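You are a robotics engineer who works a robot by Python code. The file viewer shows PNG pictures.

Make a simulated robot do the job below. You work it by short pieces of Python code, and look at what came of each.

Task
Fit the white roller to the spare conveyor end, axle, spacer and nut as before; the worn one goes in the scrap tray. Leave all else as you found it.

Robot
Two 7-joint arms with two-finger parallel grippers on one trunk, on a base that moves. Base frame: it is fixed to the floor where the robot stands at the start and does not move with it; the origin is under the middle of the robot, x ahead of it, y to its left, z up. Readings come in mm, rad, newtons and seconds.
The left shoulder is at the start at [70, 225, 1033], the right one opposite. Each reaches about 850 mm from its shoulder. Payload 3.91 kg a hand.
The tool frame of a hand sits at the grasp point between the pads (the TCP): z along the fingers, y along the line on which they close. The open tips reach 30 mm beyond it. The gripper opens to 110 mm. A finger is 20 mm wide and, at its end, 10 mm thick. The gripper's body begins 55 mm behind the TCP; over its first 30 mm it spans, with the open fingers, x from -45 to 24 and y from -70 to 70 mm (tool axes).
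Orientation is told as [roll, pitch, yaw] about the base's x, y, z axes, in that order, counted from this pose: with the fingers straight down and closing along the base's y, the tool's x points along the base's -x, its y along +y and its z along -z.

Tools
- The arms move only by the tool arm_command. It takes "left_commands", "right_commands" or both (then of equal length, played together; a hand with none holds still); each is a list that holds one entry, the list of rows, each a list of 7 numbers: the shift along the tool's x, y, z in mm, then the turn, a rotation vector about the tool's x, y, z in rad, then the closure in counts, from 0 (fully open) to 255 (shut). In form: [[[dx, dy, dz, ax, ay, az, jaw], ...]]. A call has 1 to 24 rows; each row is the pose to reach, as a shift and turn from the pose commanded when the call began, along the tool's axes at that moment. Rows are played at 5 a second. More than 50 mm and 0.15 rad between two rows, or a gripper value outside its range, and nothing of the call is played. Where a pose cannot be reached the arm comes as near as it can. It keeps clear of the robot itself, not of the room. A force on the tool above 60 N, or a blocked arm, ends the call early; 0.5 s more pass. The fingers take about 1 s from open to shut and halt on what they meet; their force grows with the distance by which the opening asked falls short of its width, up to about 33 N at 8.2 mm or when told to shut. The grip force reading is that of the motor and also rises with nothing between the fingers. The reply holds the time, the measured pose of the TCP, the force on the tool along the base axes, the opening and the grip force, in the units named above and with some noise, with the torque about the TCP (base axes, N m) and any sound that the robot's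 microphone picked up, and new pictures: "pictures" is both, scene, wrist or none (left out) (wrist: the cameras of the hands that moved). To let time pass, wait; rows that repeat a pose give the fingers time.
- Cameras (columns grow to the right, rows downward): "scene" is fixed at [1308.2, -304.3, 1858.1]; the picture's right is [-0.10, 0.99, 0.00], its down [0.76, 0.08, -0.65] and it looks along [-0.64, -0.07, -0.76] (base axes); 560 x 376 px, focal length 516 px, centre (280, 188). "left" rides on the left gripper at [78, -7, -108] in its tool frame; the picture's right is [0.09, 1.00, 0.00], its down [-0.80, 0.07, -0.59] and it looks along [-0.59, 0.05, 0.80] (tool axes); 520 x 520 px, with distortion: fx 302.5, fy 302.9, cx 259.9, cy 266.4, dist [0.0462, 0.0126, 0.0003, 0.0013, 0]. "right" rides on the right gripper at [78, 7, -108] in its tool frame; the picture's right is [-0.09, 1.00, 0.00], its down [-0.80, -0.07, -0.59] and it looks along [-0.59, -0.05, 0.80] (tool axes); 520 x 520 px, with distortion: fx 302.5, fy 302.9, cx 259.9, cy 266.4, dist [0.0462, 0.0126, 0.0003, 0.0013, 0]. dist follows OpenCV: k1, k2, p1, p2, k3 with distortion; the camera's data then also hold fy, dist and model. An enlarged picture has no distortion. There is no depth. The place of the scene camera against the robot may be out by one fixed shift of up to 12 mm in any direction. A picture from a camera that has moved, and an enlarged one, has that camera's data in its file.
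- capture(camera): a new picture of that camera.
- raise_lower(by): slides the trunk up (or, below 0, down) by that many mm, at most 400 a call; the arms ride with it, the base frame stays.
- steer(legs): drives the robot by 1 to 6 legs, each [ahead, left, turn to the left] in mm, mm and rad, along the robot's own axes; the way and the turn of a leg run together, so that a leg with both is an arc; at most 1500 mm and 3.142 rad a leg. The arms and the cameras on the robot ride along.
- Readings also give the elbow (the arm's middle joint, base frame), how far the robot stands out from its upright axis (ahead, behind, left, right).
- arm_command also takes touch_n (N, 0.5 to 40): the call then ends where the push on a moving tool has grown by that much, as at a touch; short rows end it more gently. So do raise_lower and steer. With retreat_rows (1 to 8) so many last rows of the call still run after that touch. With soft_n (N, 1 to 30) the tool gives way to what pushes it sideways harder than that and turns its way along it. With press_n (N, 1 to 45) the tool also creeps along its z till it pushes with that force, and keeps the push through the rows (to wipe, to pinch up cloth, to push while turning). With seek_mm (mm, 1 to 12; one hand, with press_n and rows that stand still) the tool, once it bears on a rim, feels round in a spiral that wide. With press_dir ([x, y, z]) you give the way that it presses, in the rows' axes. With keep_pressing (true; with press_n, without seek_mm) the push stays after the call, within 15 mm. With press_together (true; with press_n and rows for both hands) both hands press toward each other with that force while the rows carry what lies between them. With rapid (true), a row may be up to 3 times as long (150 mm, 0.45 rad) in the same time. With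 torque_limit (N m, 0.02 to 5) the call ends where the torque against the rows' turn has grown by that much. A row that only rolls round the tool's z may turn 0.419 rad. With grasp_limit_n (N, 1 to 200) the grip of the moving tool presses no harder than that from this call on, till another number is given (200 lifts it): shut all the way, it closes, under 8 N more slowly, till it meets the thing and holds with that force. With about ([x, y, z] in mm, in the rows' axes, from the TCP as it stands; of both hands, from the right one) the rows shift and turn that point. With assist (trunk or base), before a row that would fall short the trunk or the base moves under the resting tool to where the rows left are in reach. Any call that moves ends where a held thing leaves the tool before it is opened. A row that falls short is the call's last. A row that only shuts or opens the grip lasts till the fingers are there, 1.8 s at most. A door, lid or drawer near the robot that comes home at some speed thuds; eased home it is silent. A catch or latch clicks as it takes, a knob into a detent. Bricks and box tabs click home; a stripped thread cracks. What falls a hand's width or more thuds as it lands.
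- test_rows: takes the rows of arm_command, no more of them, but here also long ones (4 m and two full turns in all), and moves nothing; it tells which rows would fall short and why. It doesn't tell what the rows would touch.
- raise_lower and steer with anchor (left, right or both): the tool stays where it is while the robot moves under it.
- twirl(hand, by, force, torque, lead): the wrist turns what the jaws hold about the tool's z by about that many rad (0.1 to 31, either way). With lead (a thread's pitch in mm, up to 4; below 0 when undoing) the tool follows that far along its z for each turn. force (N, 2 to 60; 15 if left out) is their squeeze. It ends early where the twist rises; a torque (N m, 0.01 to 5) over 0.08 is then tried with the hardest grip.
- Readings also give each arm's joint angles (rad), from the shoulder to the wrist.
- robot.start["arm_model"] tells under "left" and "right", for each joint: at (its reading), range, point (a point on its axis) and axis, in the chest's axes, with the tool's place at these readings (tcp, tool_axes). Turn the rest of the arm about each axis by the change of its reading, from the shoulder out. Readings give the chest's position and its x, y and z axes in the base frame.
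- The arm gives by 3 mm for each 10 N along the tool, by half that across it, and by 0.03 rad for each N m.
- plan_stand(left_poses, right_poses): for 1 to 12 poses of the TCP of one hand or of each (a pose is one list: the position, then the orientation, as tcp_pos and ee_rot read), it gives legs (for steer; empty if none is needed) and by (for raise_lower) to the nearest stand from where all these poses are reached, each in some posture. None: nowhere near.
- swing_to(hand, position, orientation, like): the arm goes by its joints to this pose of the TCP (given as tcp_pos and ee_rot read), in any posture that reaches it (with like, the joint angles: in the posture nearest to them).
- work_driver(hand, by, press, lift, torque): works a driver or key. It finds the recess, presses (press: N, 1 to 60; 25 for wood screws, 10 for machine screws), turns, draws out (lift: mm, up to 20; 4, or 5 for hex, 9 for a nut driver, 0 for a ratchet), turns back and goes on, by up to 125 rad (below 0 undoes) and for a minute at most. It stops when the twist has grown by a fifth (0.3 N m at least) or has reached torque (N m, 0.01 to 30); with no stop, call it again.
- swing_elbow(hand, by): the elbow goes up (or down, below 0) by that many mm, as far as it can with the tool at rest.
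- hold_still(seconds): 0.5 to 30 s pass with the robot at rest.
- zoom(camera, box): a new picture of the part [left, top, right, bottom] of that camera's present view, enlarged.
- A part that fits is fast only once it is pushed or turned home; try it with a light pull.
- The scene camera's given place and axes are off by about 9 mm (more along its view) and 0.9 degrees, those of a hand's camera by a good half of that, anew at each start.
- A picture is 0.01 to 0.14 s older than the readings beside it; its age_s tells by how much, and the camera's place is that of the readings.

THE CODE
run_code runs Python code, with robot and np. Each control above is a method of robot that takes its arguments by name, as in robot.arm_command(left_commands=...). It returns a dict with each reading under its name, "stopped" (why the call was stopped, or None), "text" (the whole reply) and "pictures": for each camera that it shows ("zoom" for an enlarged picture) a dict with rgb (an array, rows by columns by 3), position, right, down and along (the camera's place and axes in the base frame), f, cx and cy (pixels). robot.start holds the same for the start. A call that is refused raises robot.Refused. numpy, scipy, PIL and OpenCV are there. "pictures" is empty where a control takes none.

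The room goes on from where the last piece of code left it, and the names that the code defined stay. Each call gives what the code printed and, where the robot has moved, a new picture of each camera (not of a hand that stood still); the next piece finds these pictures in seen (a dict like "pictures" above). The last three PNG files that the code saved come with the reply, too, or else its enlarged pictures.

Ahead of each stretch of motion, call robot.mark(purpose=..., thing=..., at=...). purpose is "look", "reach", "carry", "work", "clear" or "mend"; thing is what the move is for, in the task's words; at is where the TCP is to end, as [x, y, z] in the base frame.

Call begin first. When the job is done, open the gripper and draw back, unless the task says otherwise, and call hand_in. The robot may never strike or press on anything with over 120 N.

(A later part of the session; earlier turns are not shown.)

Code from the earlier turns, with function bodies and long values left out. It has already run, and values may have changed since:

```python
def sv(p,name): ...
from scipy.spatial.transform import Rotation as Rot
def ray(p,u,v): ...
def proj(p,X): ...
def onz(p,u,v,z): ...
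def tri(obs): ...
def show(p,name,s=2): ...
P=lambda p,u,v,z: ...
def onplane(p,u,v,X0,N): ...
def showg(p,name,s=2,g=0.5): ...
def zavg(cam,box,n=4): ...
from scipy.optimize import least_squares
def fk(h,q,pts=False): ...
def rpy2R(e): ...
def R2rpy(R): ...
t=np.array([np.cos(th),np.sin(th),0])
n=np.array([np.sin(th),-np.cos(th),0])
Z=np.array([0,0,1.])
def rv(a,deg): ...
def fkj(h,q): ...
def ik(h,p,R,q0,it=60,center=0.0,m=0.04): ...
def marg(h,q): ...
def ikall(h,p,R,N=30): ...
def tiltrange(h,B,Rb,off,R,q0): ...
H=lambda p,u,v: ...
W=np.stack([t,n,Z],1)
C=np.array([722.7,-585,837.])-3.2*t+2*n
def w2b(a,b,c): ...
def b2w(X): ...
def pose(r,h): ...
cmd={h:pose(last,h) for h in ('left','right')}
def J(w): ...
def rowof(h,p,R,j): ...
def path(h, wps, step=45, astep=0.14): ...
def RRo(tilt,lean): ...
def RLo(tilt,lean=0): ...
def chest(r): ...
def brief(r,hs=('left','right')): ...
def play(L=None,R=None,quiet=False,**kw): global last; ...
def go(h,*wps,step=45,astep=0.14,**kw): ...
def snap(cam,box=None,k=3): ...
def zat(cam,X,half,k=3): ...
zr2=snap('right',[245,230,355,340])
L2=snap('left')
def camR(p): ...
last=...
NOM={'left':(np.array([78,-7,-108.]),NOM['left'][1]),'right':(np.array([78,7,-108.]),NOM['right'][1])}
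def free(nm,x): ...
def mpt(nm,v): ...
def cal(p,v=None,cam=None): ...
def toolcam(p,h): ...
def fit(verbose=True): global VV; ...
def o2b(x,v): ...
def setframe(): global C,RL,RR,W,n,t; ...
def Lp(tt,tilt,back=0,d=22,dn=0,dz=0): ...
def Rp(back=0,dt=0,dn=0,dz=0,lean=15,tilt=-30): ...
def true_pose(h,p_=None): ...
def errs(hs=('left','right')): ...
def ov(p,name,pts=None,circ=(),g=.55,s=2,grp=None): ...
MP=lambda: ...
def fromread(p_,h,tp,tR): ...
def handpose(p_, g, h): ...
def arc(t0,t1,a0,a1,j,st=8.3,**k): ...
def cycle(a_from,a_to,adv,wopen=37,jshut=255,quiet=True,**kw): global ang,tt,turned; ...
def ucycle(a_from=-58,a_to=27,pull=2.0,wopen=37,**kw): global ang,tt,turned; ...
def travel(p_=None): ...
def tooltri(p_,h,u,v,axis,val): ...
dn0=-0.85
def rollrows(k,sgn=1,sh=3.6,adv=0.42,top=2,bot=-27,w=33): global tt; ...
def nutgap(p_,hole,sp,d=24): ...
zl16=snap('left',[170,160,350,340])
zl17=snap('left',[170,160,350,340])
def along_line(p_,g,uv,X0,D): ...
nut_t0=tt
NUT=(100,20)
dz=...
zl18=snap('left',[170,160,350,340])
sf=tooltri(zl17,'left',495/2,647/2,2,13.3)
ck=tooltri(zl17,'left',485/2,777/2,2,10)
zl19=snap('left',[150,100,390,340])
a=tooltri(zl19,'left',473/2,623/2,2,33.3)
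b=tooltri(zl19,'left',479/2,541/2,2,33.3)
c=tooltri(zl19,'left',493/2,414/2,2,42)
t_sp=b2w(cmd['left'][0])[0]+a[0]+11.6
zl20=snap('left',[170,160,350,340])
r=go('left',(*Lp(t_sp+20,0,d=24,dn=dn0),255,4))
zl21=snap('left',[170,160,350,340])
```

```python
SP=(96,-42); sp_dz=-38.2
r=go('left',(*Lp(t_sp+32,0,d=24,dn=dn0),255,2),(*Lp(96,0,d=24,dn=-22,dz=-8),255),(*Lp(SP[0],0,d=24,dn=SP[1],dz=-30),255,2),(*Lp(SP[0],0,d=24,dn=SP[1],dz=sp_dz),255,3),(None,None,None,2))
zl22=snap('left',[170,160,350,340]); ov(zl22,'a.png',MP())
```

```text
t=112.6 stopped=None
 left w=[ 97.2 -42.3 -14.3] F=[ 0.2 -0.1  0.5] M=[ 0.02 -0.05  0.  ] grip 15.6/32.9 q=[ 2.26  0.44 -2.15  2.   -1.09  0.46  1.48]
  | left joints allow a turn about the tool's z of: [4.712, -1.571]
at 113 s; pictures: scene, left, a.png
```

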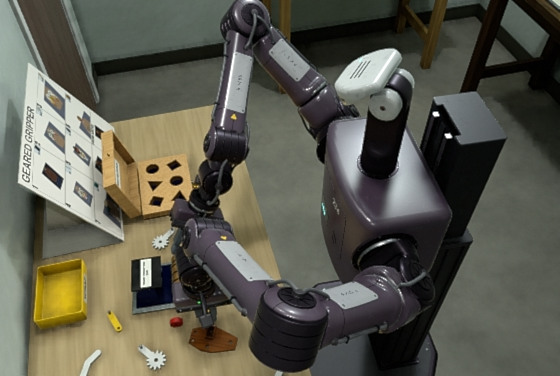

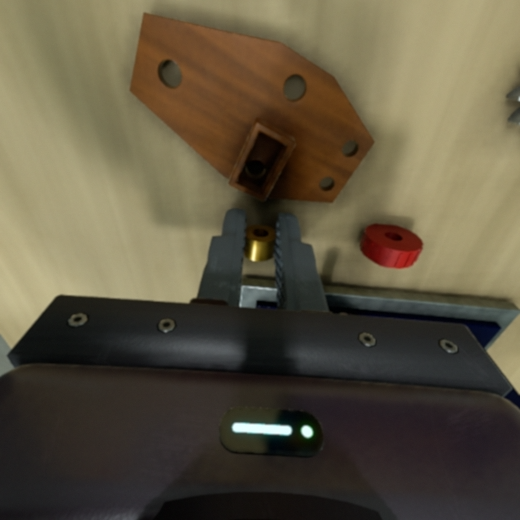

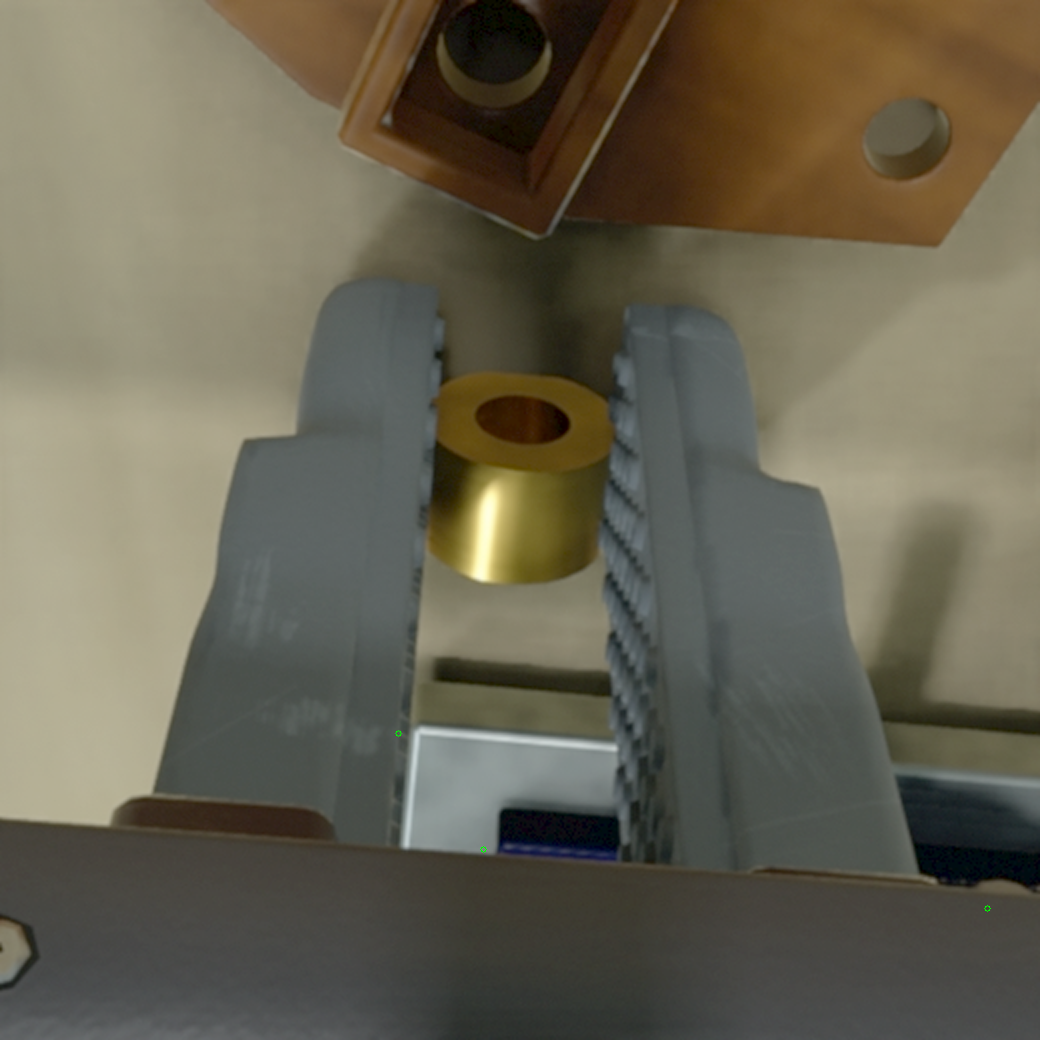

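```python
sp_dz=-38.7
r=go('left',(*Lp(SP[0],0,d=24,dn=SP[1],dz=sp_dz),255),(None,None,J(23)))
zl22=snap('left',[170,160,350,340]); ov(zl22,'a.png',MP())
for uv in [(310,273),(258,305),(232,428),(172,434),(130,570),(57,788)]: print(tooltri(zl16,'left',uv[0]/2,uv[1]/2,0,10)+[0,13.3,0])
zs=snap('scene',[22,250,102,340]); ov(zs,'b.png',None,g=.8)
ov(L2,'c.png',None,g=.8)
```

```text
t=113.7 stopped=None
 left w=[ 97.1 -42.3 -14.9] F=[ 0.8  0.4 -0.3] M=[-0.01  0.02  0.01] grip 22.7/0.1 q=[ 2.26  0.44 -2.15  1.99 -1.09  0.46  1.48]
  | left joints allow a turn about the tool's z of: [4.712, -1.571]
[10.    -6.914 29.357]
[ 10.    -10.702  22.313]
[ 10.    -10.166   1.67 ]
[ 10.    -14.495   0.046]
[ 10.    -14.441 -17.873]
[ 10.    -14.692 -39.775]
at 114 s; pictures: scene, left, a.png, b.png, c.png
```

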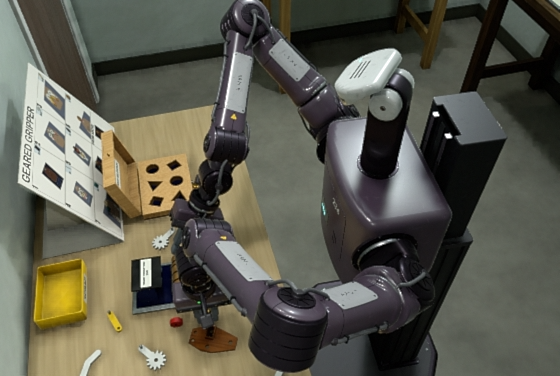

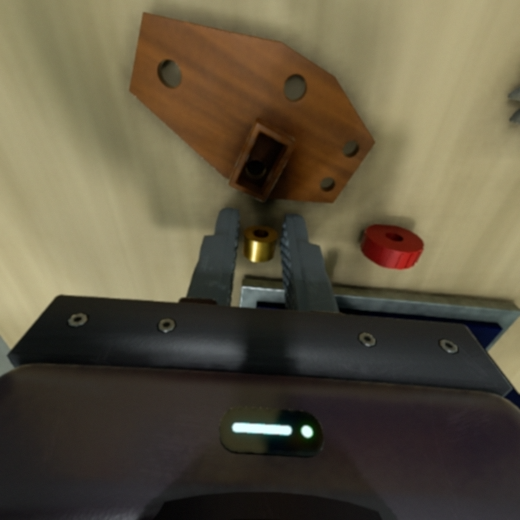

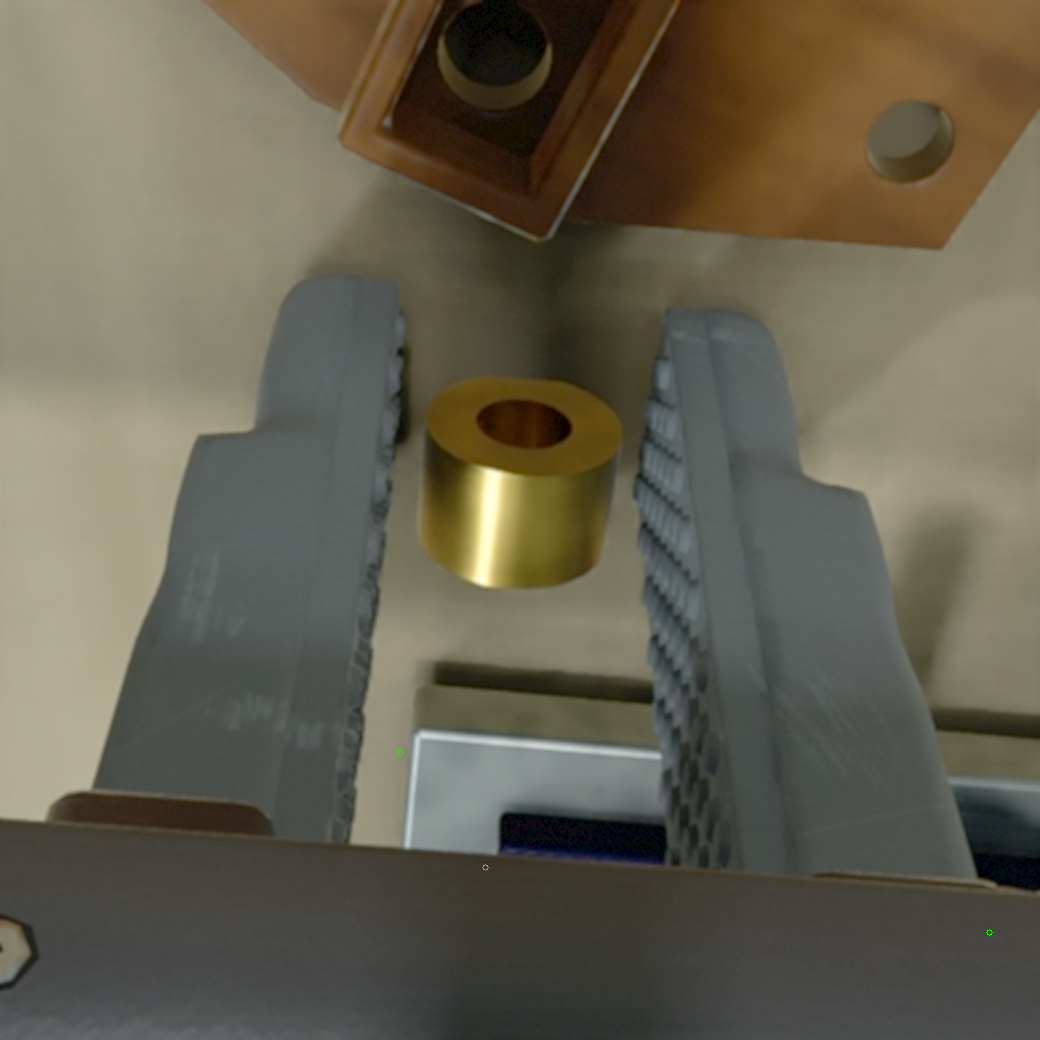

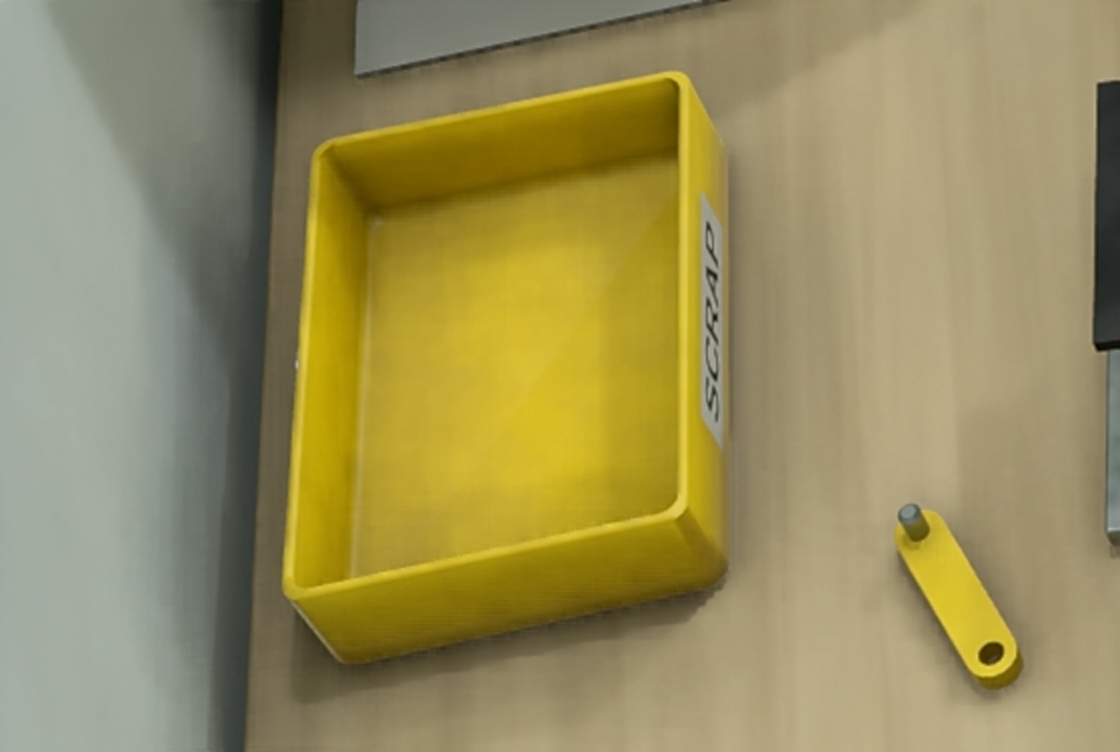

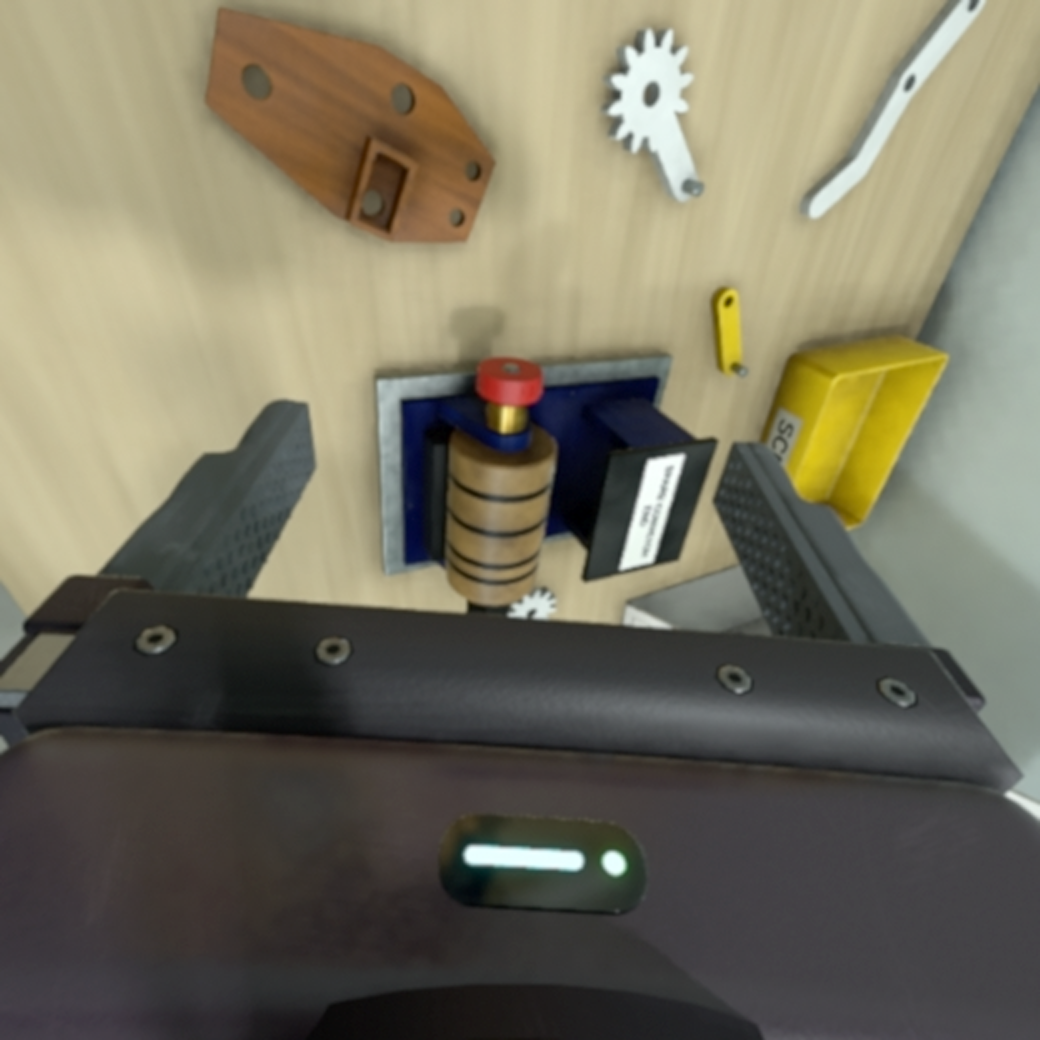

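```python
for a,b in (((682,513),(835,378)),((284,598),(948,355)),((314,146),(857,528))):
    X,e=tri([H(cal(zs),*a),H(cal(L2),*b)]); print(b2w(X),e)
for uv in ((682,72),(314,146),(284,598),(682,513)): print(b2w(P(cal(zs),*uv,C[2]-3)))
def locate(h,obs,d=None):
    # obs: list of (picture,{name or xyz:(u,v) at 2x}); gives TCP in conveyor coordinates, conveyor yaw against the work frame, and hand axes in conveyor-aligned base axes
    Rr=Rot.from_matrix([pose(last,h)[1],camR(obs[0][0])@NOM[h][1].T]).mean().as_matrix() if d is None else d
    def f(x):
        Rh=rv(Z,-np.degrees(x[3]))@Rot.from_rotvec(x[4:7]).as_matrix()@Rr; out=[]
        for p_,dd in obs:
            q=cal(toolcam(p_,h)); X=(np.array([mpt(k,VV) if isinstance(k,str) else k for k in dd])-x[:3])@W.T@Rh
            out.append(((proj(q,X)-np.array(list(dd.values()))/2)*np.linalg.norm(X-q['position'],axis=1)[:,None]/q['f']/0.2).ravel())
        return np.r_[np.concatenate(out),x[3]/0.03,x[4:7]/0.0015]
    s=least_squares(f,np.r_[b2w(cmd[h][0]),np.zeros(4)],x_scale=[1,1,1,.01,.01,.01,.01]); x=s.x
    print(h,'tcp in conveyor',x[:3].round(2),'yaw',round(x[3],4),'res',(s.fun[:-4]*.2).round(2),'sd',np.sqrt(np.diag(np.linalg.inv(s.jac.T@s.jac)))[:4])
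    return x[:3],x[3],rv(Z,-np.degrees(x[3]))@Rot.from_rotvec(x[4:7]).as_matrix()@Rr
zr10=snap('right',[90,110,400,330]); ov(zr10,'a.png',MP())
cp,cR=chest(last); qc=np.array(last['left_joint angles'])
def trk(h,poses,q=None,verbose=True):
    cp,cR=chest(last); q=np.array(last[h+'_joint angles']) if q is None else q; worst=0
    for p,R,*_ in poses:
        q,e=ik(h,cR.T@(p-cp),cR.T@R,q,center=.1); worst=max(worst,e)
    return q.round(2),round(e,1),round(worst,1)
for tl in (-10,-20,-30,-40):
    print(tl,trk('left',path('left',[(*Lp(0,-8,dz=60),0),(*Lp(0,tl,dn=285,dz=50),0),(*Lp(0,tl,dn=285,dz=-18),0)])))
print(b2w(P(cal(zr2),612,520,C[2]-46.3+82)),b2w(P(cal(zr2),636,172,C[2]-46.3)))
```

```text
[ 50.406 220.372  -7.424] [0.0, 0.0]
[ 56.391 317.696  -7.654] [0.4, 0.4]
[-84.587 327.252 -10.58 ] [1.5, 1.5]
[-83.183 227.313  -3.   ]
[-77.347 324.026  -3.   ]
[ 58.558 315.857  -3.   ]
[ 53.027 218.933  -3.   ]
-10 (array([ 1.86, -0.27, -2.53,  0.52, -0.84,  1.  ,  1.21]), np.float64(72.2), np.float64(80.5))
-20 (array([ 1.74, -0.36, -2.53,  0.27, -0.97,  0.74,  0.98]), np.float64(14.5), np.float64(19.4))
-30 (array([ 1.75, -0.25, -2.08,  0.42, -1.08,  0.22,  0.81]), np.float64(0.0), np.float64(0.0))
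-40 (array([ 1.7 , -0.01, -1.77,  0.82, -1.04, -0.29,  0.8 ]), np.float64(0.0), np.float64(0.0))
[ 381.153 -115.626   35.7  ] [ 357.469 -112.738  -46.3  ]
at 114 s; pictures: a.png
```

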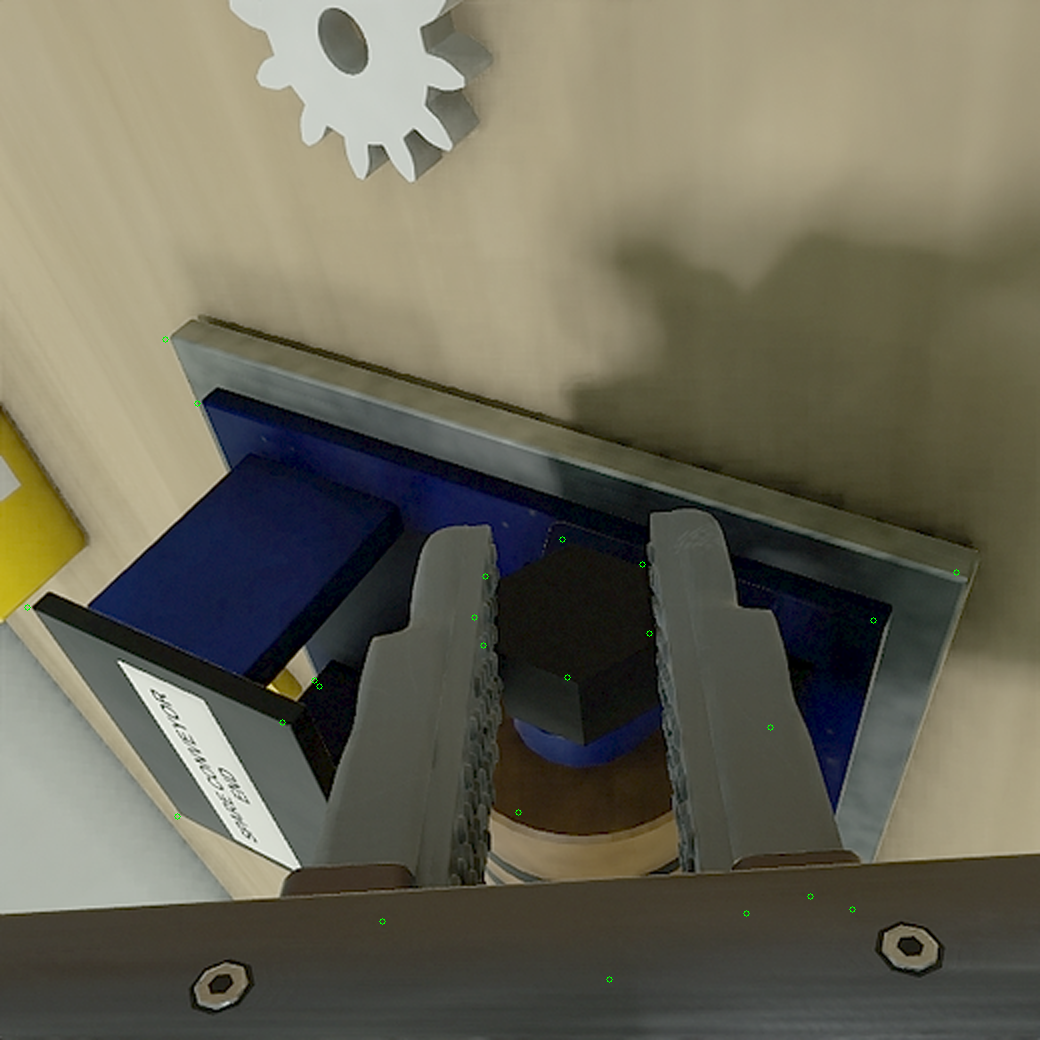

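```python
lr=locate('right',[(zr10,{'S-f':(171,340),'S-n':(965,581),'B-f':(203,404),'B-n':(880,628),'T-f':(33,608),'T-n':(292,727),'T+f':(181,817),'la':(118,660),'lb':(180,692)})]); print(b2w(cmd['right'][0]))
def Gp(c,R,d=25): return w2b(*c)-R[:,2]*d,R
for lean in (30,35,40):
    Rg=RLo(-6,lean); Rt=rv(Z,93.5)@RLo(0,lean)
    base=[(*Lp(96,0,dn=-42,dz=30),0),(*Gp((2,0,50),Rg),0),(*Gp((2,0,0),Rg),0)]
    print(lean,'grip',trk('left',path('left',base)))
    base+=[(*Gp((2,0,70),Rg),0),(*Gp((-14,274,60),Rt),0),(*Gp((-14,274,-18),Rt),0)]
    print('  tray',trk('left',path('left',base)))
    for az in (20,0,-20,-45):
        Rw=rv(Z,az)@RLo(0,lean-90)
        b2=base+[(*Gp((-14,274,80),Rt),0),(*Gp((330,-100,80),Rw),0),(*Gp((382,-115,-3),Rw),0)]
        print('  white',az,trk('left',path('left',b2)),trk('left',path('left',b2+[(*Gp((382,-115,80),Rw),0),(*Gp((2,0,70),Rg),0)])))
print(trk('right',path('right',[(*Rp(dt=-119),0)])))
print(robot.test_rows(right_commands=[[rowof('right',*x) for x in path('right',[(*Rp(dt=-119),255)])]])['text'])
```

```text
right tcp in conveyor [-69.61  -9.4   14.75] yaw -0.0022 res [-0.02 -0.17 -0.23 -0.25 -0.26 -0.11  0.02 -0.29 -0.51 -0.02 -1.06 -0.31 -0.2  -0.11 -1.37 -0.09  3.74  1.35] sd [0.204 0.134 0.161 0.002]
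[-69.424  -9.195  15.926]
30 grip (array([ 1.87,  0.69, -1.72,  1.93, -0.98,  0.28,  1.34]), np.float64(0.0), np.float64(0.0))
  tray (array([ 1.72, -0.28, -1.9 ,  0.36, -1.18,  0.05,  2.34]), np.float64(0.0), np.float64(0.0))
  white 20 (array([ 2.48,  0.12, -2.53,  2.32, -1.43,  0.52,  1.75]), np.float64(80.7), np.float64(80.7)) (array([ 2.07,  0.67, -1.74,  1.91, -1.  ,  0.45,  1.42]), np.float64(0.0), np.float64(81.0))
  white 0 (array([ 2.5 ,  0.07, -2.53,  2.43, -1.43,  0.34,  1.64]), np.float64(52.0), np.float64(52.0)) (array([ 2.06,  0.67, -1.74,  1.91, -1.  ,  0.45,  1.42]), np.float64(0.0), np.float64(52.0))
  white -20 (array([ 2.48,  0.05, -2.53,  2.47, -1.43,  0.18,  1.53]), np.float64(43.5), np.float64(43.5)) (array([ 2.06,  0.67, -1.73,  1.91, -1.01,  0.44,  1.42]), np.float64(0.0), np.float64(43.5))
  white -45 (array([ 2.46,  0.12, -2.53,  2.47, -1.43, -0.02,  1.25]), np.float64(84.8), np.float64(84.8)) (array([ 2.04,  0.67, -1.71,  1.9 , -1.02,  0.44,  1.41]), np.float64(0.0), np.float64(85.2))
35 grip (array([ 1.79,  0.76, -1.67,  1.95, -0.94,  0.27,  1.3 ]), np.float64(0.0), np.float64(0.0))
  tray (array([ 1.59, -0.11, -1.41,  0.6 , -1.19, -0.52,  2.19]), np.float64(0.0), np.float64(0.0))
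  white 20 (array([ 2.49,  0.19, -2.53,  2.31, -1.43,  0.49,  1.72]), np.float64(75.2), np.float64(75.2)) (array([ 2.  ,  0.74, -1.7 ,  1.93, -0.95,  0.43,  1.39]), np.float64(0.0), np.float64(78.4))
  white 0 (array([ 2.52,  0.17, -2.53,  2.43, -1.43,  0.32,  1.59]), np.float64(48.9), np.float64(48.9)) (array([ 1.99,  0.74, -1.69,  1.93, -0.96,  0.43,  1.39]), np.float64(0.0), np.float64(48.9))
  white -20 (array([ 2.51,  0.17, -2.53,  2.47, -1.43,  0.16,  1.43]), np.float64(42.0), np.float64(42.0)) (array([ 1.99,  0.74, -1.68,  1.93, -0.96,  0.43,  1.39]), np.float64(0.0), np.float64(42.0))
  white -45 (array([ 2.51,  0.33, -2.53,  2.47, -1.43, -0.06,  1.06]), np.float64(80.4), np.float64(80.4)) (array([ 1.97,  0.74, -1.67,  1.93, -0.98,  0.42,  1.38]), np.float64(0.0), np.float64(80.4))
40 grip (array([ 1.71,  0.82, -1.62,  1.97, -0.88,  0.28,  1.25]), np.float64(0.0), np.float64(0.0))
  tray (array([ 1.51, -0.02, -1.32,  0.79, -1.14, -0.71,  2.18]), np.float64(0.0), np.float64(0.0))
  white 20 (array([ 2.5 ,  0.28, -2.53,  2.3 , -1.43,  0.46,  1.69]), np.float64(70.4), np.float64(70.4)) (array([ 1.93,  0.81, -1.66,  1.96, -0.9 ,  0.43,  1.36]), np.float64(0.0), np.float64(76.6))
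  white 0 (array([ 2.54,  0.26, -2.53,  2.43, -1.43,  0.3 ,  1.54]), np.float64(47.0), np.float64(47.0)) (array([ 1.92,  0.81, -1.65,  1.96, -0.91,  0.42,  1.36]), np.float64(0.0), np.float64(47.0))
  white -20 (array([ 2.54,  0.28, -2.53,  2.47, -1.43,  0.14,  1.34]), np.float64(41.2), np.float64(41.2)) (array([ 1.91,  0.81, -1.64,  1.96, -0.91,  0.42,  1.36]), np.float64(0.0), np.float64(41.2))
  white -45 (array([ 2.55,  0.51, -2.53,  2.47, -1.43, -0.08,  0.89]), np.float64(75.0), np.float64(75.0)) (array([ 1.9 ,  0.81, -1.62,  1.95, -0.93,  0.42,  1.35]), np.float64(0.0), np.float64(75.0))
(array([-0.52,  2.09,  0.59,  2.33, -0.79, -0.03,  1.09]), np.float64(0.0), np.float64(0.0))
every row is in reach
at 114 s; pictures: scene
```

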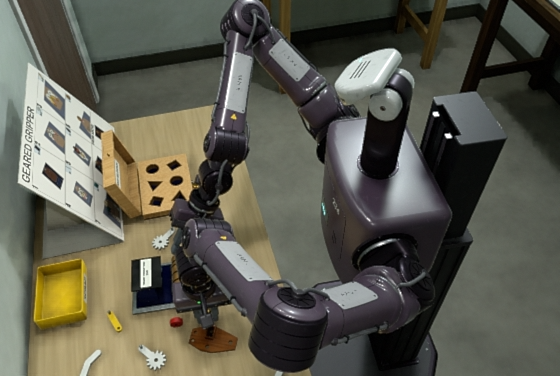

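```python
FL_=np.diag([-1.,-1,1]); cp,cR=chest(last)
for al in (45,55):
  for flip in (0,1):
    for az in range(-180,180,20):
        Rw=rv(Z,az)@RLo(0,-al)@(FL_ if flip else np.eye(3))
        p,R=Gp((382,-115,0),Rw)
        qs=ikall('left',cR.T@(p-cp),cR.T@R,N=10)
        qs=sorted(qs,key=lambda q:-marg('left',q))[:2]
        if qs: print(al,flip,az,[(q.round(2).tolist(),round(marg('left',q),2),int(fkj('left',q)[2][3][2]+cp[2])) for q in qs])
```

```text
45 0 -180 [([2.62, 0.51, 2.25, 1.8, 1.2, 1.04, -1.64], np.float64(0.26), 1245), ([-0.04, 2.36, -0.7, 1.91, 0.05, 1.21, -2.25], np.float64(0.21), 1235)]
45 0 -160 [([0.7, 2.12, -0.97, 2.04, -0.67, 0.94, -2.35], np.float64(0.45), 1147), ([2.65, 0.44, 2.09, 1.97, 1.23, 0.79, -1.54], np.float64(0.24), 1260)]
45 0 -140 [([1.19, 2.2, -1.29, 2.21, -0.75, 0.67, -2.1], np.float64(0.3), 1095), ([-0.97, 1.0, 1.36, 2.14, -1.43, 0.46, -2.28], np.float64(0.04), 945)]
45 0 -120 [([2.64, 0.23, 1.89, 2.37, 1.25, 0.26, -1.33], np.float64(0.15), 1281), ([1.5, 2.32, -1.45, 2.4, -0.82, 0.37, -1.83], np.float64(0.12), 1048)]
45 0 80 [([2.09, -0.29, 2.17, 1.62, 1.35, 1.25, -2.84], np.float64(0.11), 1168)]
45 0 140 [([2.43, 0.5, 2.53, 1.55, 1.28, 1.43, -1.85], np.float64(0.04), 1216)]
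45 0 160 [([-0.35, 2.09, -0.01, 1.64, -1.3, 1.24, 2.91], np.float64(0.09), 1166), ([-0.37, 2.49, -0.6, 1.77, 0.42, 1.37, -2.26], np.float64(0.07), 1243)]
45 1 -180 [([0.21, 2.08, -0.55, 1.86, -0.82, 1.14, 0.41], np.float64(0.49), 1168), ([0.06, 2.27, -0.65, 1.9, -0.27, 1.21, 0.71], np.float64(0.3), 1216)]
45 1 -160 [([0.72, 2.11, -0.97, 2.03, -0.69, 0.94, 0.78], np.float64(0.46), 1144)]
45 1 -140 [([1.33, 2.17, -1.35, 2.2, -0.86, 0.64, 1.01], np.float64(0.31), 1072), ([2.66, 0.35, 1.97, 2.17, 1.24, 0.53, 1.69], np.float64(0.23), 1273)]
45 1 -120 [([2.65, 0.23, 1.9, 2.37, 1.25, 0.27, 1.81], np.float64(0.15), 1282), ([1.52, 2.31, -1.46, 2.39, -0.85, 0.36, 1.3], np.float64(0.12), 1042)]
45 1 80 [([2.18, -0.27, 2.29, 1.67, 1.11, 1.31, 0.16], np.float64(0.14), 1189)]
45 1 100 [([2.29, 0.07, 2.48, 1.59, 1.07, 1.47, 0.52], np.float64(0.09), 1217)]
45 1 140 [([-0.56, 2.49, -0.15, 1.63, -0.91, 1.47, -0.35], np.float64(0.07), 1223), ([2.43, 0.5, 2.53, 1.55, 1.28, 1.43, 1.29], np.float64(0.04), 1216)]
45 1 160 [([-0.27, 2.28, -0.29, 1.74, -0.73, 1.35, 0.13], np.float64(0.29), 1210), ([-0.28, 2.4, -0.47, 1.78, -0.16, 1.38, 0.5], np.float64(0.16), 1234)]
55 0 -160 [([0.76, 2.1, -1.13, 1.98, -0.5, 1.06, -2.33], np.float64(0.47), 1135), ([-1.11, 1.19, 1.3, 1.87, -1.43, 0.79, -2.72], np.float64(0.04), 984)]
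55 0 -140 [([1.12, 2.25, -1.42, 2.19, -0.45, 0.77, -2.09], np.float64(0.31), 1109), ([0.46, 2.37, -1.24, 2.19, 0.27, 0.79, -1.83], np.float64(0.19), 1216)]
55 0 -120 [([2.71, 0.44, 1.87, 2.34, 1.3, 0.28, -1.46], np.float64(0.17), 1268), ([1.47, 2.42, -1.6, 2.39, -0.57, 0.43, -1.93], np.float64(0.12), 1052)]
55 0 140 [([-0.68, 2.36, -0.36, 1.49, 0.95, 1.72, -1.91], np.float64(0.21), 1181)]
55 0 160 [([-0.48, 2.3, -0.55, 1.62, 0.85, 1.52, -1.86], np.float64(0.26), 1196), ([-0.56, 2.19, -0.03, 1.52, -1.29, 1.5, 2.75], np.float64(0.18), 1168)]
55 1 -180 [([0.2, 1.99, -0.59, 1.77, -0.82, 1.28, 0.35], np.float64(0.57), 1146), ([0.02, 2.19, -0.72, 1.82, -0.02, 1.33, 0.85], np.float64(0.38), 1195)]
55 1 -160 [([1.04, 2.02, -1.25, 1.96, -0.8, 1.01, 0.67], np.float64(0.54), 1094), ([-1.11, 1.19, 1.3, 1.87, -1.43, 0.79, 0.42], np.float64(0.04), 984)]
55 1 -140 [([1.44, 2.22, -1.54, 2.17, -0.74, 0.73, 0.94], np.float64(0.34), 1053), ([0.57, 2.35, -1.26, 2.2, 0.14, 0.8, 1.27], np.float64(0.22), 1201)]
55 1 -120 [([-0.85, 0.65, 1.32, 2.34, -1.3, 0.27, 1.05], np.float64(0.16), 877), ([1.54, 2.42, -1.62, 2.39, -0.64, 0.43, 1.19], np.float64(0.13), 1036)]
55 1 80 [([2.15, -0.15, 2.43, 1.56, 1.04, 1.54, 0.24], np.float64(0.13), 1185)]
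55 1 120 [([-0.81, 2.52, -0.3, 1.44, 1.0, 1.82, 1.05], np.float64(0.05), 1184)]
55 1 140 [([-0.66, 2.4, -0.38, 1.52, 0.79, 1.69, 1.07], np.float64(0.17), 1191), ([-0.61, 2.5, -0.34, 1.59, 0.03, 1.66, 0.36], np.float64(0.07), 1214)]
at 114 s; pictures: none, as the robot has not moved
```

```python
def trk2(h,poses,sh,q=None):
    cp,cR=chest(last); cp=cp+sh; q=np.array(last[h+'_joint angles']) if q is None else q; worst=0
    for p,R,*_ in poses:
        q,e=ik(h,cR.T@(p-cp),cR.T@R,q,center=.1); worst=max(worst,e)
    return q.round(2),float(round(worst,1))
for st,sn,sz in ((-80,0,0),(-130,0,0),(-130,-20,0),(-130,0,60),(-180,0,0)):
  sh=st*t+sn*n+sz*Z; print('shift',st,sn,sz)
  print(' right',trk2('right',path('right',[(*Rp(),0),(*Rp(dt=-119),0),(*Rp(),0)]),sh))
  print(' nut',trk2('left',path('left',[(*Lp(75,0),0),(*Lp(75,22),0),(*Lp(75,-55),0)]),sh))
  for lean in (40,):
    Rg=RLo(-6,lean); Rt=rv(Z,93.5)@RLo(0,lean)
    base=[(*Lp(96,0,dn=-42,dz=30),0),(*Gp((2,0,50),Rg),0),(*Gp((2,0,0),Rg),0),(*Gp((2,0,70),Rg),0),(*Gp((-14,274,60),Rt),0),(*Gp((-14,274,-18),Rt),0)]
    print('  tray',trk2('left',path('left',base),sh))
    for az in (15,0,-15,-30):
        Rw=rv(Z,az)@RLo(0,lean-90)
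        b2=base+[(*Gp((-14,274,80),Rt),0),(*Gp((330,-100,80),Rw),0),(*Gp((382,-115,-3),Rw),0)]
        print('  white',az,trk2('left',path('left',b2),sh),trk2('left',path('left',b2+[(*Gp((382,-115,80),Rw),0),(*Gp((2,0,70),Rg),0)]),sh))
```

```text
shift -80 0 0
 right (array([-1.11,  2.53,  1.29,  2.19, -0.96, -0.21,  1.47]), 27.5)
 nut (array([ 1.98,  0.76, -1.94,  2.47, -1.43, -0.83,  1.73]), 2.3)
  tray (array([ 1.54,  0.23, -1.42,  1.03, -1.15, -0.6 ,  2.24]), 0.0)
  white 15 (array([ 2.48,  0.18, -2.53,  2.34, -1.43,  0.41,  1.73]), 139.5) (array([ 1.96,  1.02, -1.69,  1.99, -0.97,  0.53,  1.19]), 139.5)
  white 0 (array([ 2.61,  0.32, -2.53,  2.47, -1.43,  0.24,  1.59]), 123.7) (array([ 1.96,  1.02, -1.69,  1.99, -0.98,  0.53,  1.19]), 133.4)
  white -15 (array([ 2.57,  0.28, -2.53,  2.47, -1.43,  0.21,  1.38]), 118.2) (array([ 1.96,  1.02, -1.68,  1.99, -0.98,  0.53,  1.19]), 118.2)
  white -30 (array([ 2.58,  0.37, -2.53,  2.47, -1.43,  0.11,  1.15]), 125.7) (array([ 1.95,  1.02, -1.67,  1.99, -0.98,  0.53,  1.19]), 125.7)
shift -130 0 0
 right (array([-1.11,  2.53,  1.26,  2.19, -0.83, -0.21,  1.44]), 61.0)
 nut (array([ 1.11,  1.13, -1.05,  2.47, -1.43, -0.93,  1.11]), 11.9)
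  tray (array([ 1.55,  0.37, -1.45,  1.13, -1.13, -0.55,  2.23]), 0.0)
  white 15 (array([ 2.5 ,  0.18, -2.53,  2.38, -1.43,  0.41,  1.75]), 188.2) (array([ 2.  ,  1.13, -1.73,  1.97, -1.04,  0.6 ,  1.06]), 198.0)
  white 0 (array([ 2.64,  0.35, -2.53,  2.47, -1.43,  0.08,  1.71]), 170.3) (array([ 2.  ,  1.13, -1.73,  1.97, -1.04,  0.6 ,  1.06]), 191.7)
  white -15 (array([ 2.67,  0.48, -2.53,  2.47, -1.43,  0.28,  1.18]), 175.2) (array([ 2.  ,  1.13, -1.72,  1.97, -1.04,  0.6 ,  1.06]), 175.2)
  white -30 (array([ 2.67,  0.59, -2.53,  2.47, -1.43,  0.16,  0.93]), 181.2) (array([ 1.99,  1.13, -1.71,  1.97, -1.05,  0.6 ,  1.06]), 181.2)
shift -130 -20 0
 right (array([-1.11,  2.53,  1.24,  2.14, -0.79, -0.2 ,  1.39]), 63.0)
 nut (array([ 1.82,  1.17, -1.81,  2.47, -1.13, -0.86,  1.13]), 0.0)
  tray (array([ 1.54,  0.31, -1.41,  1.  , -1.1 , -0.55,  2.13]), 0.0)
  white 15 (array([ 2.48,  0.18, -2.53,  2.32, -1.43,  0.39,  1.71]), 187.7) (array([ 2.  ,  1.08, -1.74,  1.89, -1.04,  0.62,  1.03]), 197.9)
  white 0 (array([ 2.52,  0.22, -2.53,  2.34, -1.43,  0.32,  1.51]), 183.8) (array([ 1.99,  1.08, -1.74,  1.89, -1.04,  0.62,  1.03]), 192.4)
  white -15 (array([ 2.68,  0.51, -2.53,  2.47, -1.43,  0.22,  1.15]), 176.5) (array([ 1.99,  1.08, -1.73,  1.89, -1.04,  0.61,  1.03]), 176.5)
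  white -30 (array([-0.01,  2.25, -0.24,  2.41, -1.2 , -0.56,  0.38]), 108.0) (array([-0.63,  2.19,  0.7 ,  1.94, -0.57,  0.74,  1.23]), 108.0)
shift -130 0 60
 right (array([-1.11,  2.53,  1.06,  2.2 , -0.63, -0.29,  1.36]), 73.8)
 nut (array([ 1.74,  1.25, -2.08,  2.47, -0.62, -1.06,  0.72]), 1.7)
  tray (array([ 1.36,  0.37, -1.31,  1.12, -1.02, -0.69,  2.06]), 0.0)
  white 15 (array([ 2.11,  1.14, -2.53,  1.83, -1.43, -0.44,  0.85]), 168.7) (array([ 1.82,  1.15, -1.71,  1.99, -0.98,  0.49,  0.99]), 168.7)
  white 0 (array([ 2.41,  0.54, -2.53,  2.47, -1.43,  0.01,  1.57]), 184.9) (array([ 1.82,  1.16, -1.7 ,  1.99, -0.98,  0.49,  0.99]), 189.7)
  white -15 (array([ 2.5 ,  0.58, -2.53,  2.47, -1.43,  0.12,  1.23]), 179.5) (array([ 1.81,  1.16, -1.7 ,  1.99, -0.98,  0.49,  0.99]), 179.5)
  white -30 (array([ 2.37,  2.53, -2.53,  2.45, -0.2 , -1.44, -1.79]), 92.1) (array([ 2.79,  2.53, -2.53,  2.47,  1.02, -1.97, -2.44]), 461.4)
shift -180 0 0
 right (array([-1.11,  2.53,  1.24,  2.19, -0.7 , -0.21,  1.41]), 96.3)
 nut (array([ 0.11,  0.87,  0.11,  2.47, -1.43, -0.92,  0.48]), 11.4)
  tray (array([ 1.56,  0.5 , -1.46,  1.2 , -1.11, -0.5 ,  2.18]), 0.0)
  white 15 (array([ 2.17,  1.15, -2.53,  1.75, -1.43, -0.57,  0.71]), 183.3) (array([ 2.06,  1.22, -1.79,  1.92, -1.12,  0.67,  0.91]), 183.3)
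  white 0 (array([ 2.93,  2.53, -2.53,  2.24, -0.34, -1.97, -1.75]), 167.6) (array([ 2.93,  2.53, -2.53,  2.47,  0.96, -1.97, -2.38]), 424.8)
  white -15 (array([-0.12,  2.31, -0.25,  2.28, -1.24, -0.44,  0.55]), 137.7) (array([-0.45,  2.08,  0.54,  1.98, -0.66,  0.81,  1.1 ]), 137.7)
  white -30 (array([ 0.4 ,  2.2 , -0.67,  2.37, -1.04, -0.61,  0.02]), 109.8) (array([-0.45,  2.08,  0.54,  1.98, -0.66,  0.81,  1.1 ]), 109.8)
at 114 s; pictures: none, as the robot has not moved
```

```python
def ikb(h,p,R,sh,seeds):
    cp,cR=chest(last); best=None
    for s in seeds:
        q,e=ik(h,cR.T@(p-cp-sh),cR.T@R,s,center=.3)
        if e<1:
            for _ in range(3): q,e=ik(h,cR.T@(p-cp-sh),cR.T@R,q,center=.3)
            if e<1 and (best is None or marg(h,q)>marg(h,best)): best=q
    return best
sd=[np.array([2.3,0.3,-2.2,2.2,-1.2,0,1.]),np.array([1.5,0.3,-1.8,2.2,-1.,-.8,0.5]),np.array([0.5,0.0,-0.5,2.0,0,-1.5,-1])]
for sh_ in ((0,0,0),(0,0,100),(0,0,200),(60,0,0),(120,0,0),(60,0,100),(0,-60,0),(0,-120,0),(60,-40,0),(0,0,-100)):
    sh=W@np.array(sh_); res=[]
    for al in (40,50):
        for az in range(-100,61,20):
            q=ikb('left',*Gp((382,-115,0),rv(Z,az)@RLo(0,-al)),sh,sd)
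            if q is not None: res.append((al,az,round(float(marg('left',q)),2),round(float(q[0]),1)))
    tr=[ikb('left',*Gp((-14,274,-18),rv(Z,93.5)@RLo(0,l)),sh,[np.array([1.5,0,-1.3,.8,-1.1,-.7,2.2])]) for l in (40,50)]
    print(sh_,res,[None if x is None else round(float(x[3]),2) for x in tr],trk2('right',path('right',[(*Rp(),0),(*Rp(dt=-119),0),(*Rp(),0)]),sh)[1])
for uv in [(548,890),(560,620),(845,555),(95,490),(858,430),(838,480),(230,365),(200,310),(415,330),(915,90)]: print(uv,b2w(P(cal(zr2),*uv,C[2]-(36 if uv[1]>600 else 46))))
```

```text
(0, 0, 0) [] [0.91, 1.12] 0.0
(0, 0, 100) [(40, -100, 0.08, -0.8), (40, -20, 0.05, -0.4), (50, -100, 0.09, -0.8), (50, -20, 0.04, -0.3)] [0.87, 1.04] 0.0
(0, 0, 200) [(40, -100, 0.29, -0.8), (40, -80, 0.18, -0.8), (40, -60, 0.13, -1.0), (40, -40, 0.19, -0.6), (40, -20, 0.26, -0.4), (40, 0, 0.04, -0.2), (40, 20, 0.04, 1.8), (50, -100, 0.32, -0.8), (50, -80, 0.21, 0.1), (50, -40, 0.21, 0.1), (50, -20, 0.2, -0.1)] [0.65, 0.8] 50.1
(60, 0, 0) [(40, 0, 0.05, 2.6), (50, 0, 0.04, 2.5)] [0.72, 0.94] 0.0
(120, 0, 0) [(40, -20, 0.07, 2.6), (40, 0, 0.11, 2.5), (40, 20, 0.09, 2.5), (50, -20, 0.09, 2.6), (50, 0, 0.1, 2.5), (50, 20, 0.04, 2.4)] [None, 0.69] 0.0
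(60, 0, 100) [(40, -20, 0.04, 2.2), (40, 0, 0.04, 2.2), (40, 20, 0.04, 2.1)] [0.66, 0.84] 0.0
(0, -60, 0) [(40, -100, 0.11, 1.3), (50, -100, 0.09, -0.7)] [0.5, 0.73] 0.0
(0, -120, 0) [(40, -100, 0.29, 1.4), (40, -80, 0.21, 1.4), (40, -60, 0.17, 0.2), (40, -40, 0.04, 2.5), (50, -100, 0.24, -0.6), (50, -80, 0.11, 1.4), (50, -60, 0.1, 0.0), (50, -40, 0.14, 0.1)] [None, None] 1.5
(60, -40, 0) [(40, -20, 0.04, 2.5), (50, -20, 0.04, 2.5)] [0.43, 0.66] 0.0
(0, 0, -100) [] [0.81, 1.09] 0.0
(548, 890) [1550.05  -187.045  -36.   ]
(560, 620) [ 799.876 -131.989  -36.   ]
(845, 555) [ 693.617 -222.443  -46.   ]
(95, 490) [718.148  46.811 -46.   ]
(858, 430) [ 546.367 -200.462  -46.   ]
(838, 480) [ 601.976 -204.096  -46.   ]
(230, 365) [547.897  -7.735 -46.   ]
(200, 310) [497.335  -0.115 -46.   ]
(415, 330) [495.125 -63.496 -46.   ]
(915, 90) [ 292.711 -167.286  -46.   ]
at 114 s; pictures: none, as the robot has not moved
```

```python
for st,sn,sz in ((85,0,0),(105,0,0),(105,10,0),(125,15,0)):
  sh=st*t+sn*n+sz*Z; print('shift',st,sn,sz)
  print(' right',trk2('right',path('right',[(*Rp(),0),(*Rp(dt=-119),0),(*Rp(),0)]),sh))
  print(' nut',trk2('left',path('left',[(*Lp(75,0),0),(*Lp(75,12),0)]),sh),trk2('left',path('left',[(*Lp(75,0),0),(*Lp(75,22),0)]),sh),trk2('left',path('left',[(*Lp(75,0),0),(*Lp(75,-55),0)]),sh),trk2('left',path('left',[(*Lp(100,0,dn=25,dz=-33),0)]),sh))
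  for lean in (40,45):
    Rg=RLo(-6,lean); Rt=rv(Z,93.5)@RLo(0,lean)
    base=[(*Lp(96,0,dn=-42,dz=30),0),(*Gp((2,0,50),Rg),0),(*Gp((2,0,0),Rg),0),(*Gp((2,0,70),Rg),0),(*Gp((-14,274,50),Rt),0),(*Gp((-14,274,-18),Rt),0)]
    print('  tray',lean,trk2('left',path('left',base),sh))
    for az in (10,0,-10):
        Rw=rv(Z,az)@RLo(0,lean-90)
        b2=base+[(*Gp((-14,274,50),Rt),0),(*Gp((330,-110,60),Rw),0),(*Gp((382,-115,-3),Rw),0)]
        print('   white',az,trk2('left',path('left',b2),sh),trk2('left',path('left',b2+[(*Gp((382,-115,50),Rw),0),(*Gp((2,0,70),Rg),0)]),sh))
```

```text
shift 85 0 0
 right (array([-0.56,  2.25,  0.63,  2.34, -0.72, -0.05,  1.24]), 0.0)
 nut (array([ 2.17,  0.  , -2.12,  1.39, -1.2 ,  0.88,  1.32]), 0.0) (array([ 2.16, -0.13, -2.3 ,  1.21, -1.18,  1.19,  1.2 ]), 0.0) (array([ 2.29, -0.12, -2.04,  2.15, -1.32, -0.44,  2.27]), 0.0) (array([ 2.1 ,  0.14, -2.07,  1.55, -1.17,  0.53,  1.39]), 0.0)
  tray 40 (array([ 1.34, -0.29, -0.87,  0.56, -0.72, -1.12,  1.56]), 0.0)
   white 10 (array([-0.43,  1.04, -0.07,  2.47,  0.26, -1.97, -1.22]), 225.8) (array([ 0.43, -0.36, -0.56,  2.  ,  0.81, -1.97, -1.56]), 225.8)
   white 0 (array([-0.39,  0.78,  0.04,  2.47, -0.22, -1.97, -1.16]), 220.7) (array([ 0.43, -0.36, -0.56,  2.  ,  0.81, -1.97, -1.56]), 220.7)
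   white -10 (array([-0.38,  0.93, -0.01,  2.47, -0.07, -1.97, -1.3 ]), 215.0) (array([ 0.43, -0.36, -0.56,  2.  ,  0.81, -1.97, -1.56]), 215.0)
  tray 45 (array([ 1.38, -0.24, -1.09,  0.64, -0.82, -1.02,  1.82]), 0.0)
   white 10 (array([-0.29,  0.6 ,  0.03,  2.47, -0.28, -1.97, -1.09]), 186.6) (array([ 0.42, -0.36, -0.55,  2.02,  0.94, -1.97, -1.67]), 186.6)
   white 0 (array([-0.41,  0.92, -0.05,  2.47,  0.14, -1.97, -1.32]), 223.3) (array([ 0.42, -0.36, -0.55,  2.02,  0.94, -1.97, -1.67]), 223.3)
   white -10 (array([-0.31,  0.92, -0.11,  2.47,  0.09, -1.97, -1.4 ]), 189.0) (array([ 0.42, -0.36, -0.55,  2.02,  0.94, -1.97, -1.67]), 189.0)
shift 105 0 0
 right (array([-0.5 ,  2.19,  0.55,  2.34, -0.71, -0.03,  1.17]), 0.0)
 nut (array([ 2.16, -0.06, -2.12,  1.34, -1.2 ,  0.91,  1.34]), 0.0) (array([ 2.16, -0.19, -2.31,  1.16, -1.16,  1.22,  1.24]), 0.0) (array([ 2.28, -0.18, -2.02,  2.09, -1.33, -0.41,  2.27]), 0.0) (array([ 2.1 ,  0.08, -2.06,  1.51, -1.16,  0.55,  1.41]), 0.0)
  tray 40 (array([ 1.28, -0.35, -0.77,  0.55, -0.43, -1.2 ,  1.27]), 6.9)
   white 10 (array([-0.45,  0.93, -0.05,  2.47,  0.08, -1.97, -1.12]), 245.6) (array([ 0.47, -0.36, -0.6 ,  1.95,  0.88, -1.97, -1.57]), 245.6)
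   white 0 (array([-0.35,  0.77, -0.01,  2.47, -0.24, -1.97, -1.11]), 210.2) (array([ 0.47, -0.36, -0.6 ,  1.95,  0.88, -1.97, -1.57]), 210.2)
   white -10 (array([-0.35,  1.05, -0.15,  2.47,  0.11, -1.97, -1.3 ]), 233.5) (array([ 0.47, -0.36, -0.6 ,  1.95,  0.88, -1.97, -1.57]), 233.5)
  tray 45 (array([ 1.33, -0.3 , -0.99,  0.6 , -0.64, -1.1 ,  1.6 ]), 0.0)
   white 10 (array([-0.36,  0.97, -0.13,  2.47,  0.26, -1.97, -1.22]), 218.5) (array([ 0.46, -0.36, -0.6 ,  1.97,  1.02, -1.97, -1.68]), 218.5)
   white 0 (array([-0.39,  0.99, -0.11,  2.47,  0.22, -1.97, -1.3 ]), 230.7) (array([ 0.46, -0.36, -0.6 ,  1.97,  1.02, -1.97, -1.68]), 230.7)
   white -10 (array([-0.34,  0.99, -0.14,  2.47,  0.17, -1.97, -1.39]), 226.6) (array([ 0.46, -0.36, -0.6 ,  1.97,  1.02, -1.97, -1.68]), 226.6)
shift 105 10 0
 right (array([-0.47,  2.17,  0.54,  2.37, -0.72, -0.04,  1.18]), 0.0)
 nut (array([ 2.17, -0.04, -2.1 ,  1.39, -1.19,  0.89,  1.38]), 0.0) (array([ 2.16, -0.16, -2.27,  1.22, -1.17,  1.18,  1.26]), 0.0) (array([ 2.31, -0.2 , -2.02,  2.11, -1.34, -0.39,  2.31]), 0.0) (array([ 2.1 ,  0.1 , -2.05,  1.55, -1.16,  0.54,  1.44]), 0.0)
  tray 40 (array([ 1.29, -0.33, -0.82,  0.6 , -0.59, -1.2 ,  1.44]), 0.0)
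   white 10 (array([-0.36,  0.7 , -0.  ,  2.47, -0.27, -1.97, -1.01]), 212.7) (array([ 0.44, -0.36, -0.62,  1.99,  0.85, -1.97, -1.54]), 212.7)
   white 0 (array([-0.47,  0.86,  0.04,  2.47, -0.12, -1.97, -1.15]), 259.3) (array([ 0.44, -0.36, -0.62,  1.99,  0.85, -1.97, -1.54]), 259.3)
   white -10 (array([-0.36,  0.85, -0.04,  2.47, -0.21, -1.97, -1.19]), 222.4) (array([ 0.44, -0.36, -0.62,  1.99,  0.85, -1.97, -1.54]), 222.4)
  tray 45 (array([ 1.36, -0.28, -1.05,  0.63, -0.77, -1.07,  1.76]), 0.0)
   white 10 (array([-0.46,  0.67,  0.06,  2.47, -0.2 , -1.97, -1.06]), 239.5) (array([ 0.43, -0.36, -0.61,  2.  ,  0.98, -1.97, -1.65]), 239.5)
   white 0 (array([-0.36,  1.01, -0.15,  2.47,  0.25, -1.97, -1.3 ]), 216.7) (array([ 0.43, -0.36, -0.61,  2.  ,  0.98, -1.97, -1.65]), 216.7)
   white -10 (array([-0.35,  1.01, -0.15,  2.47,  0.19, -1.97, -1.38]), 224.1) (array([ 0.43, -0.36, -0.61,  2.  ,  0.98, -1.97, -1.65]), 224.1)
shift 125 15 0
 right (array([-0.39,  2.09,  0.45,  2.39, -0.75, -0.02,  1.1 ]), 0.0)
 nut (array([ 2.16, -0.09, -2.09,  1.36, -1.18,  0.9 ,  1.41]), 0.0) (array([ 2.16, -0.21, -2.26,  1.19, -1.15,  1.2 ,  1.3 ]), 0.0) (array([ 2.31, -0.26, -1.99,  2.06, -1.35, -0.36,  2.32]), 0.0) (array([ 2.1 ,  0.04, -2.04,  1.52, -1.16,  0.55,  1.47]), 0.0)
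  tray 40 (array([ 1.22, -0.36, -0.76,  0.65, -0.36, -1.29,  1.21]), 22.2)
   white 10 (array([-0.54,  0.8 ,  0.05,  2.47, -0.13, -1.97, -1.01]), 284.8) (array([ 0.47, -0.36, -0.67,  1.96,  0.92, -1.97, -1.54]), 284.8)
   white 0 (array([-0.48,  0.9 ,  0.01,  2.47, -0.08, -1.97, -1.11]), 265.7) (array([ 0.47, -0.36, -0.67,  1.96,  0.92, -1.97, -1.54]), 265.7)
   white -10 (array([-0.42,  0.91, -0.03,  2.47, -0.16, -1.97, -1.17]), 259.2) (array([ 0.47, -0.36, -0.67,  1.96,  0.92, -1.97, -1.54]), 259.2)
  tray 45 (array([ 1.28, -0.33, -0.95,  0.65, -0.54, -1.18,  1.51]), 0.0)
   white 10 (array([-0.49,  0.69,  0.04,  2.47, -0.18, -1.97, -1.02]), 260.0) (array([ 0.46, -0.36, -0.67,  1.97,  1.05, -1.97, -1.65]), 260.0)
   white 0 (array([-0.29,  1.03, -0.25,  2.47,  0.27, -1.97, -1.25]), 220.3) (array([ 0.46, -0.36, -0.67,  1.97,  1.05, -1.97, -1.65]), 220.3)
   white -10 (array([-0.29,  1.06, -0.25,  2.47,  0.24, -1.97, -1.34]), 221.0) (array([ 0.46, -0.36, -0.67,  1.97,  1.05, -1.97, -1.65]), 221.0)
at 114 s; pictures: none, as the robot has not moved
```

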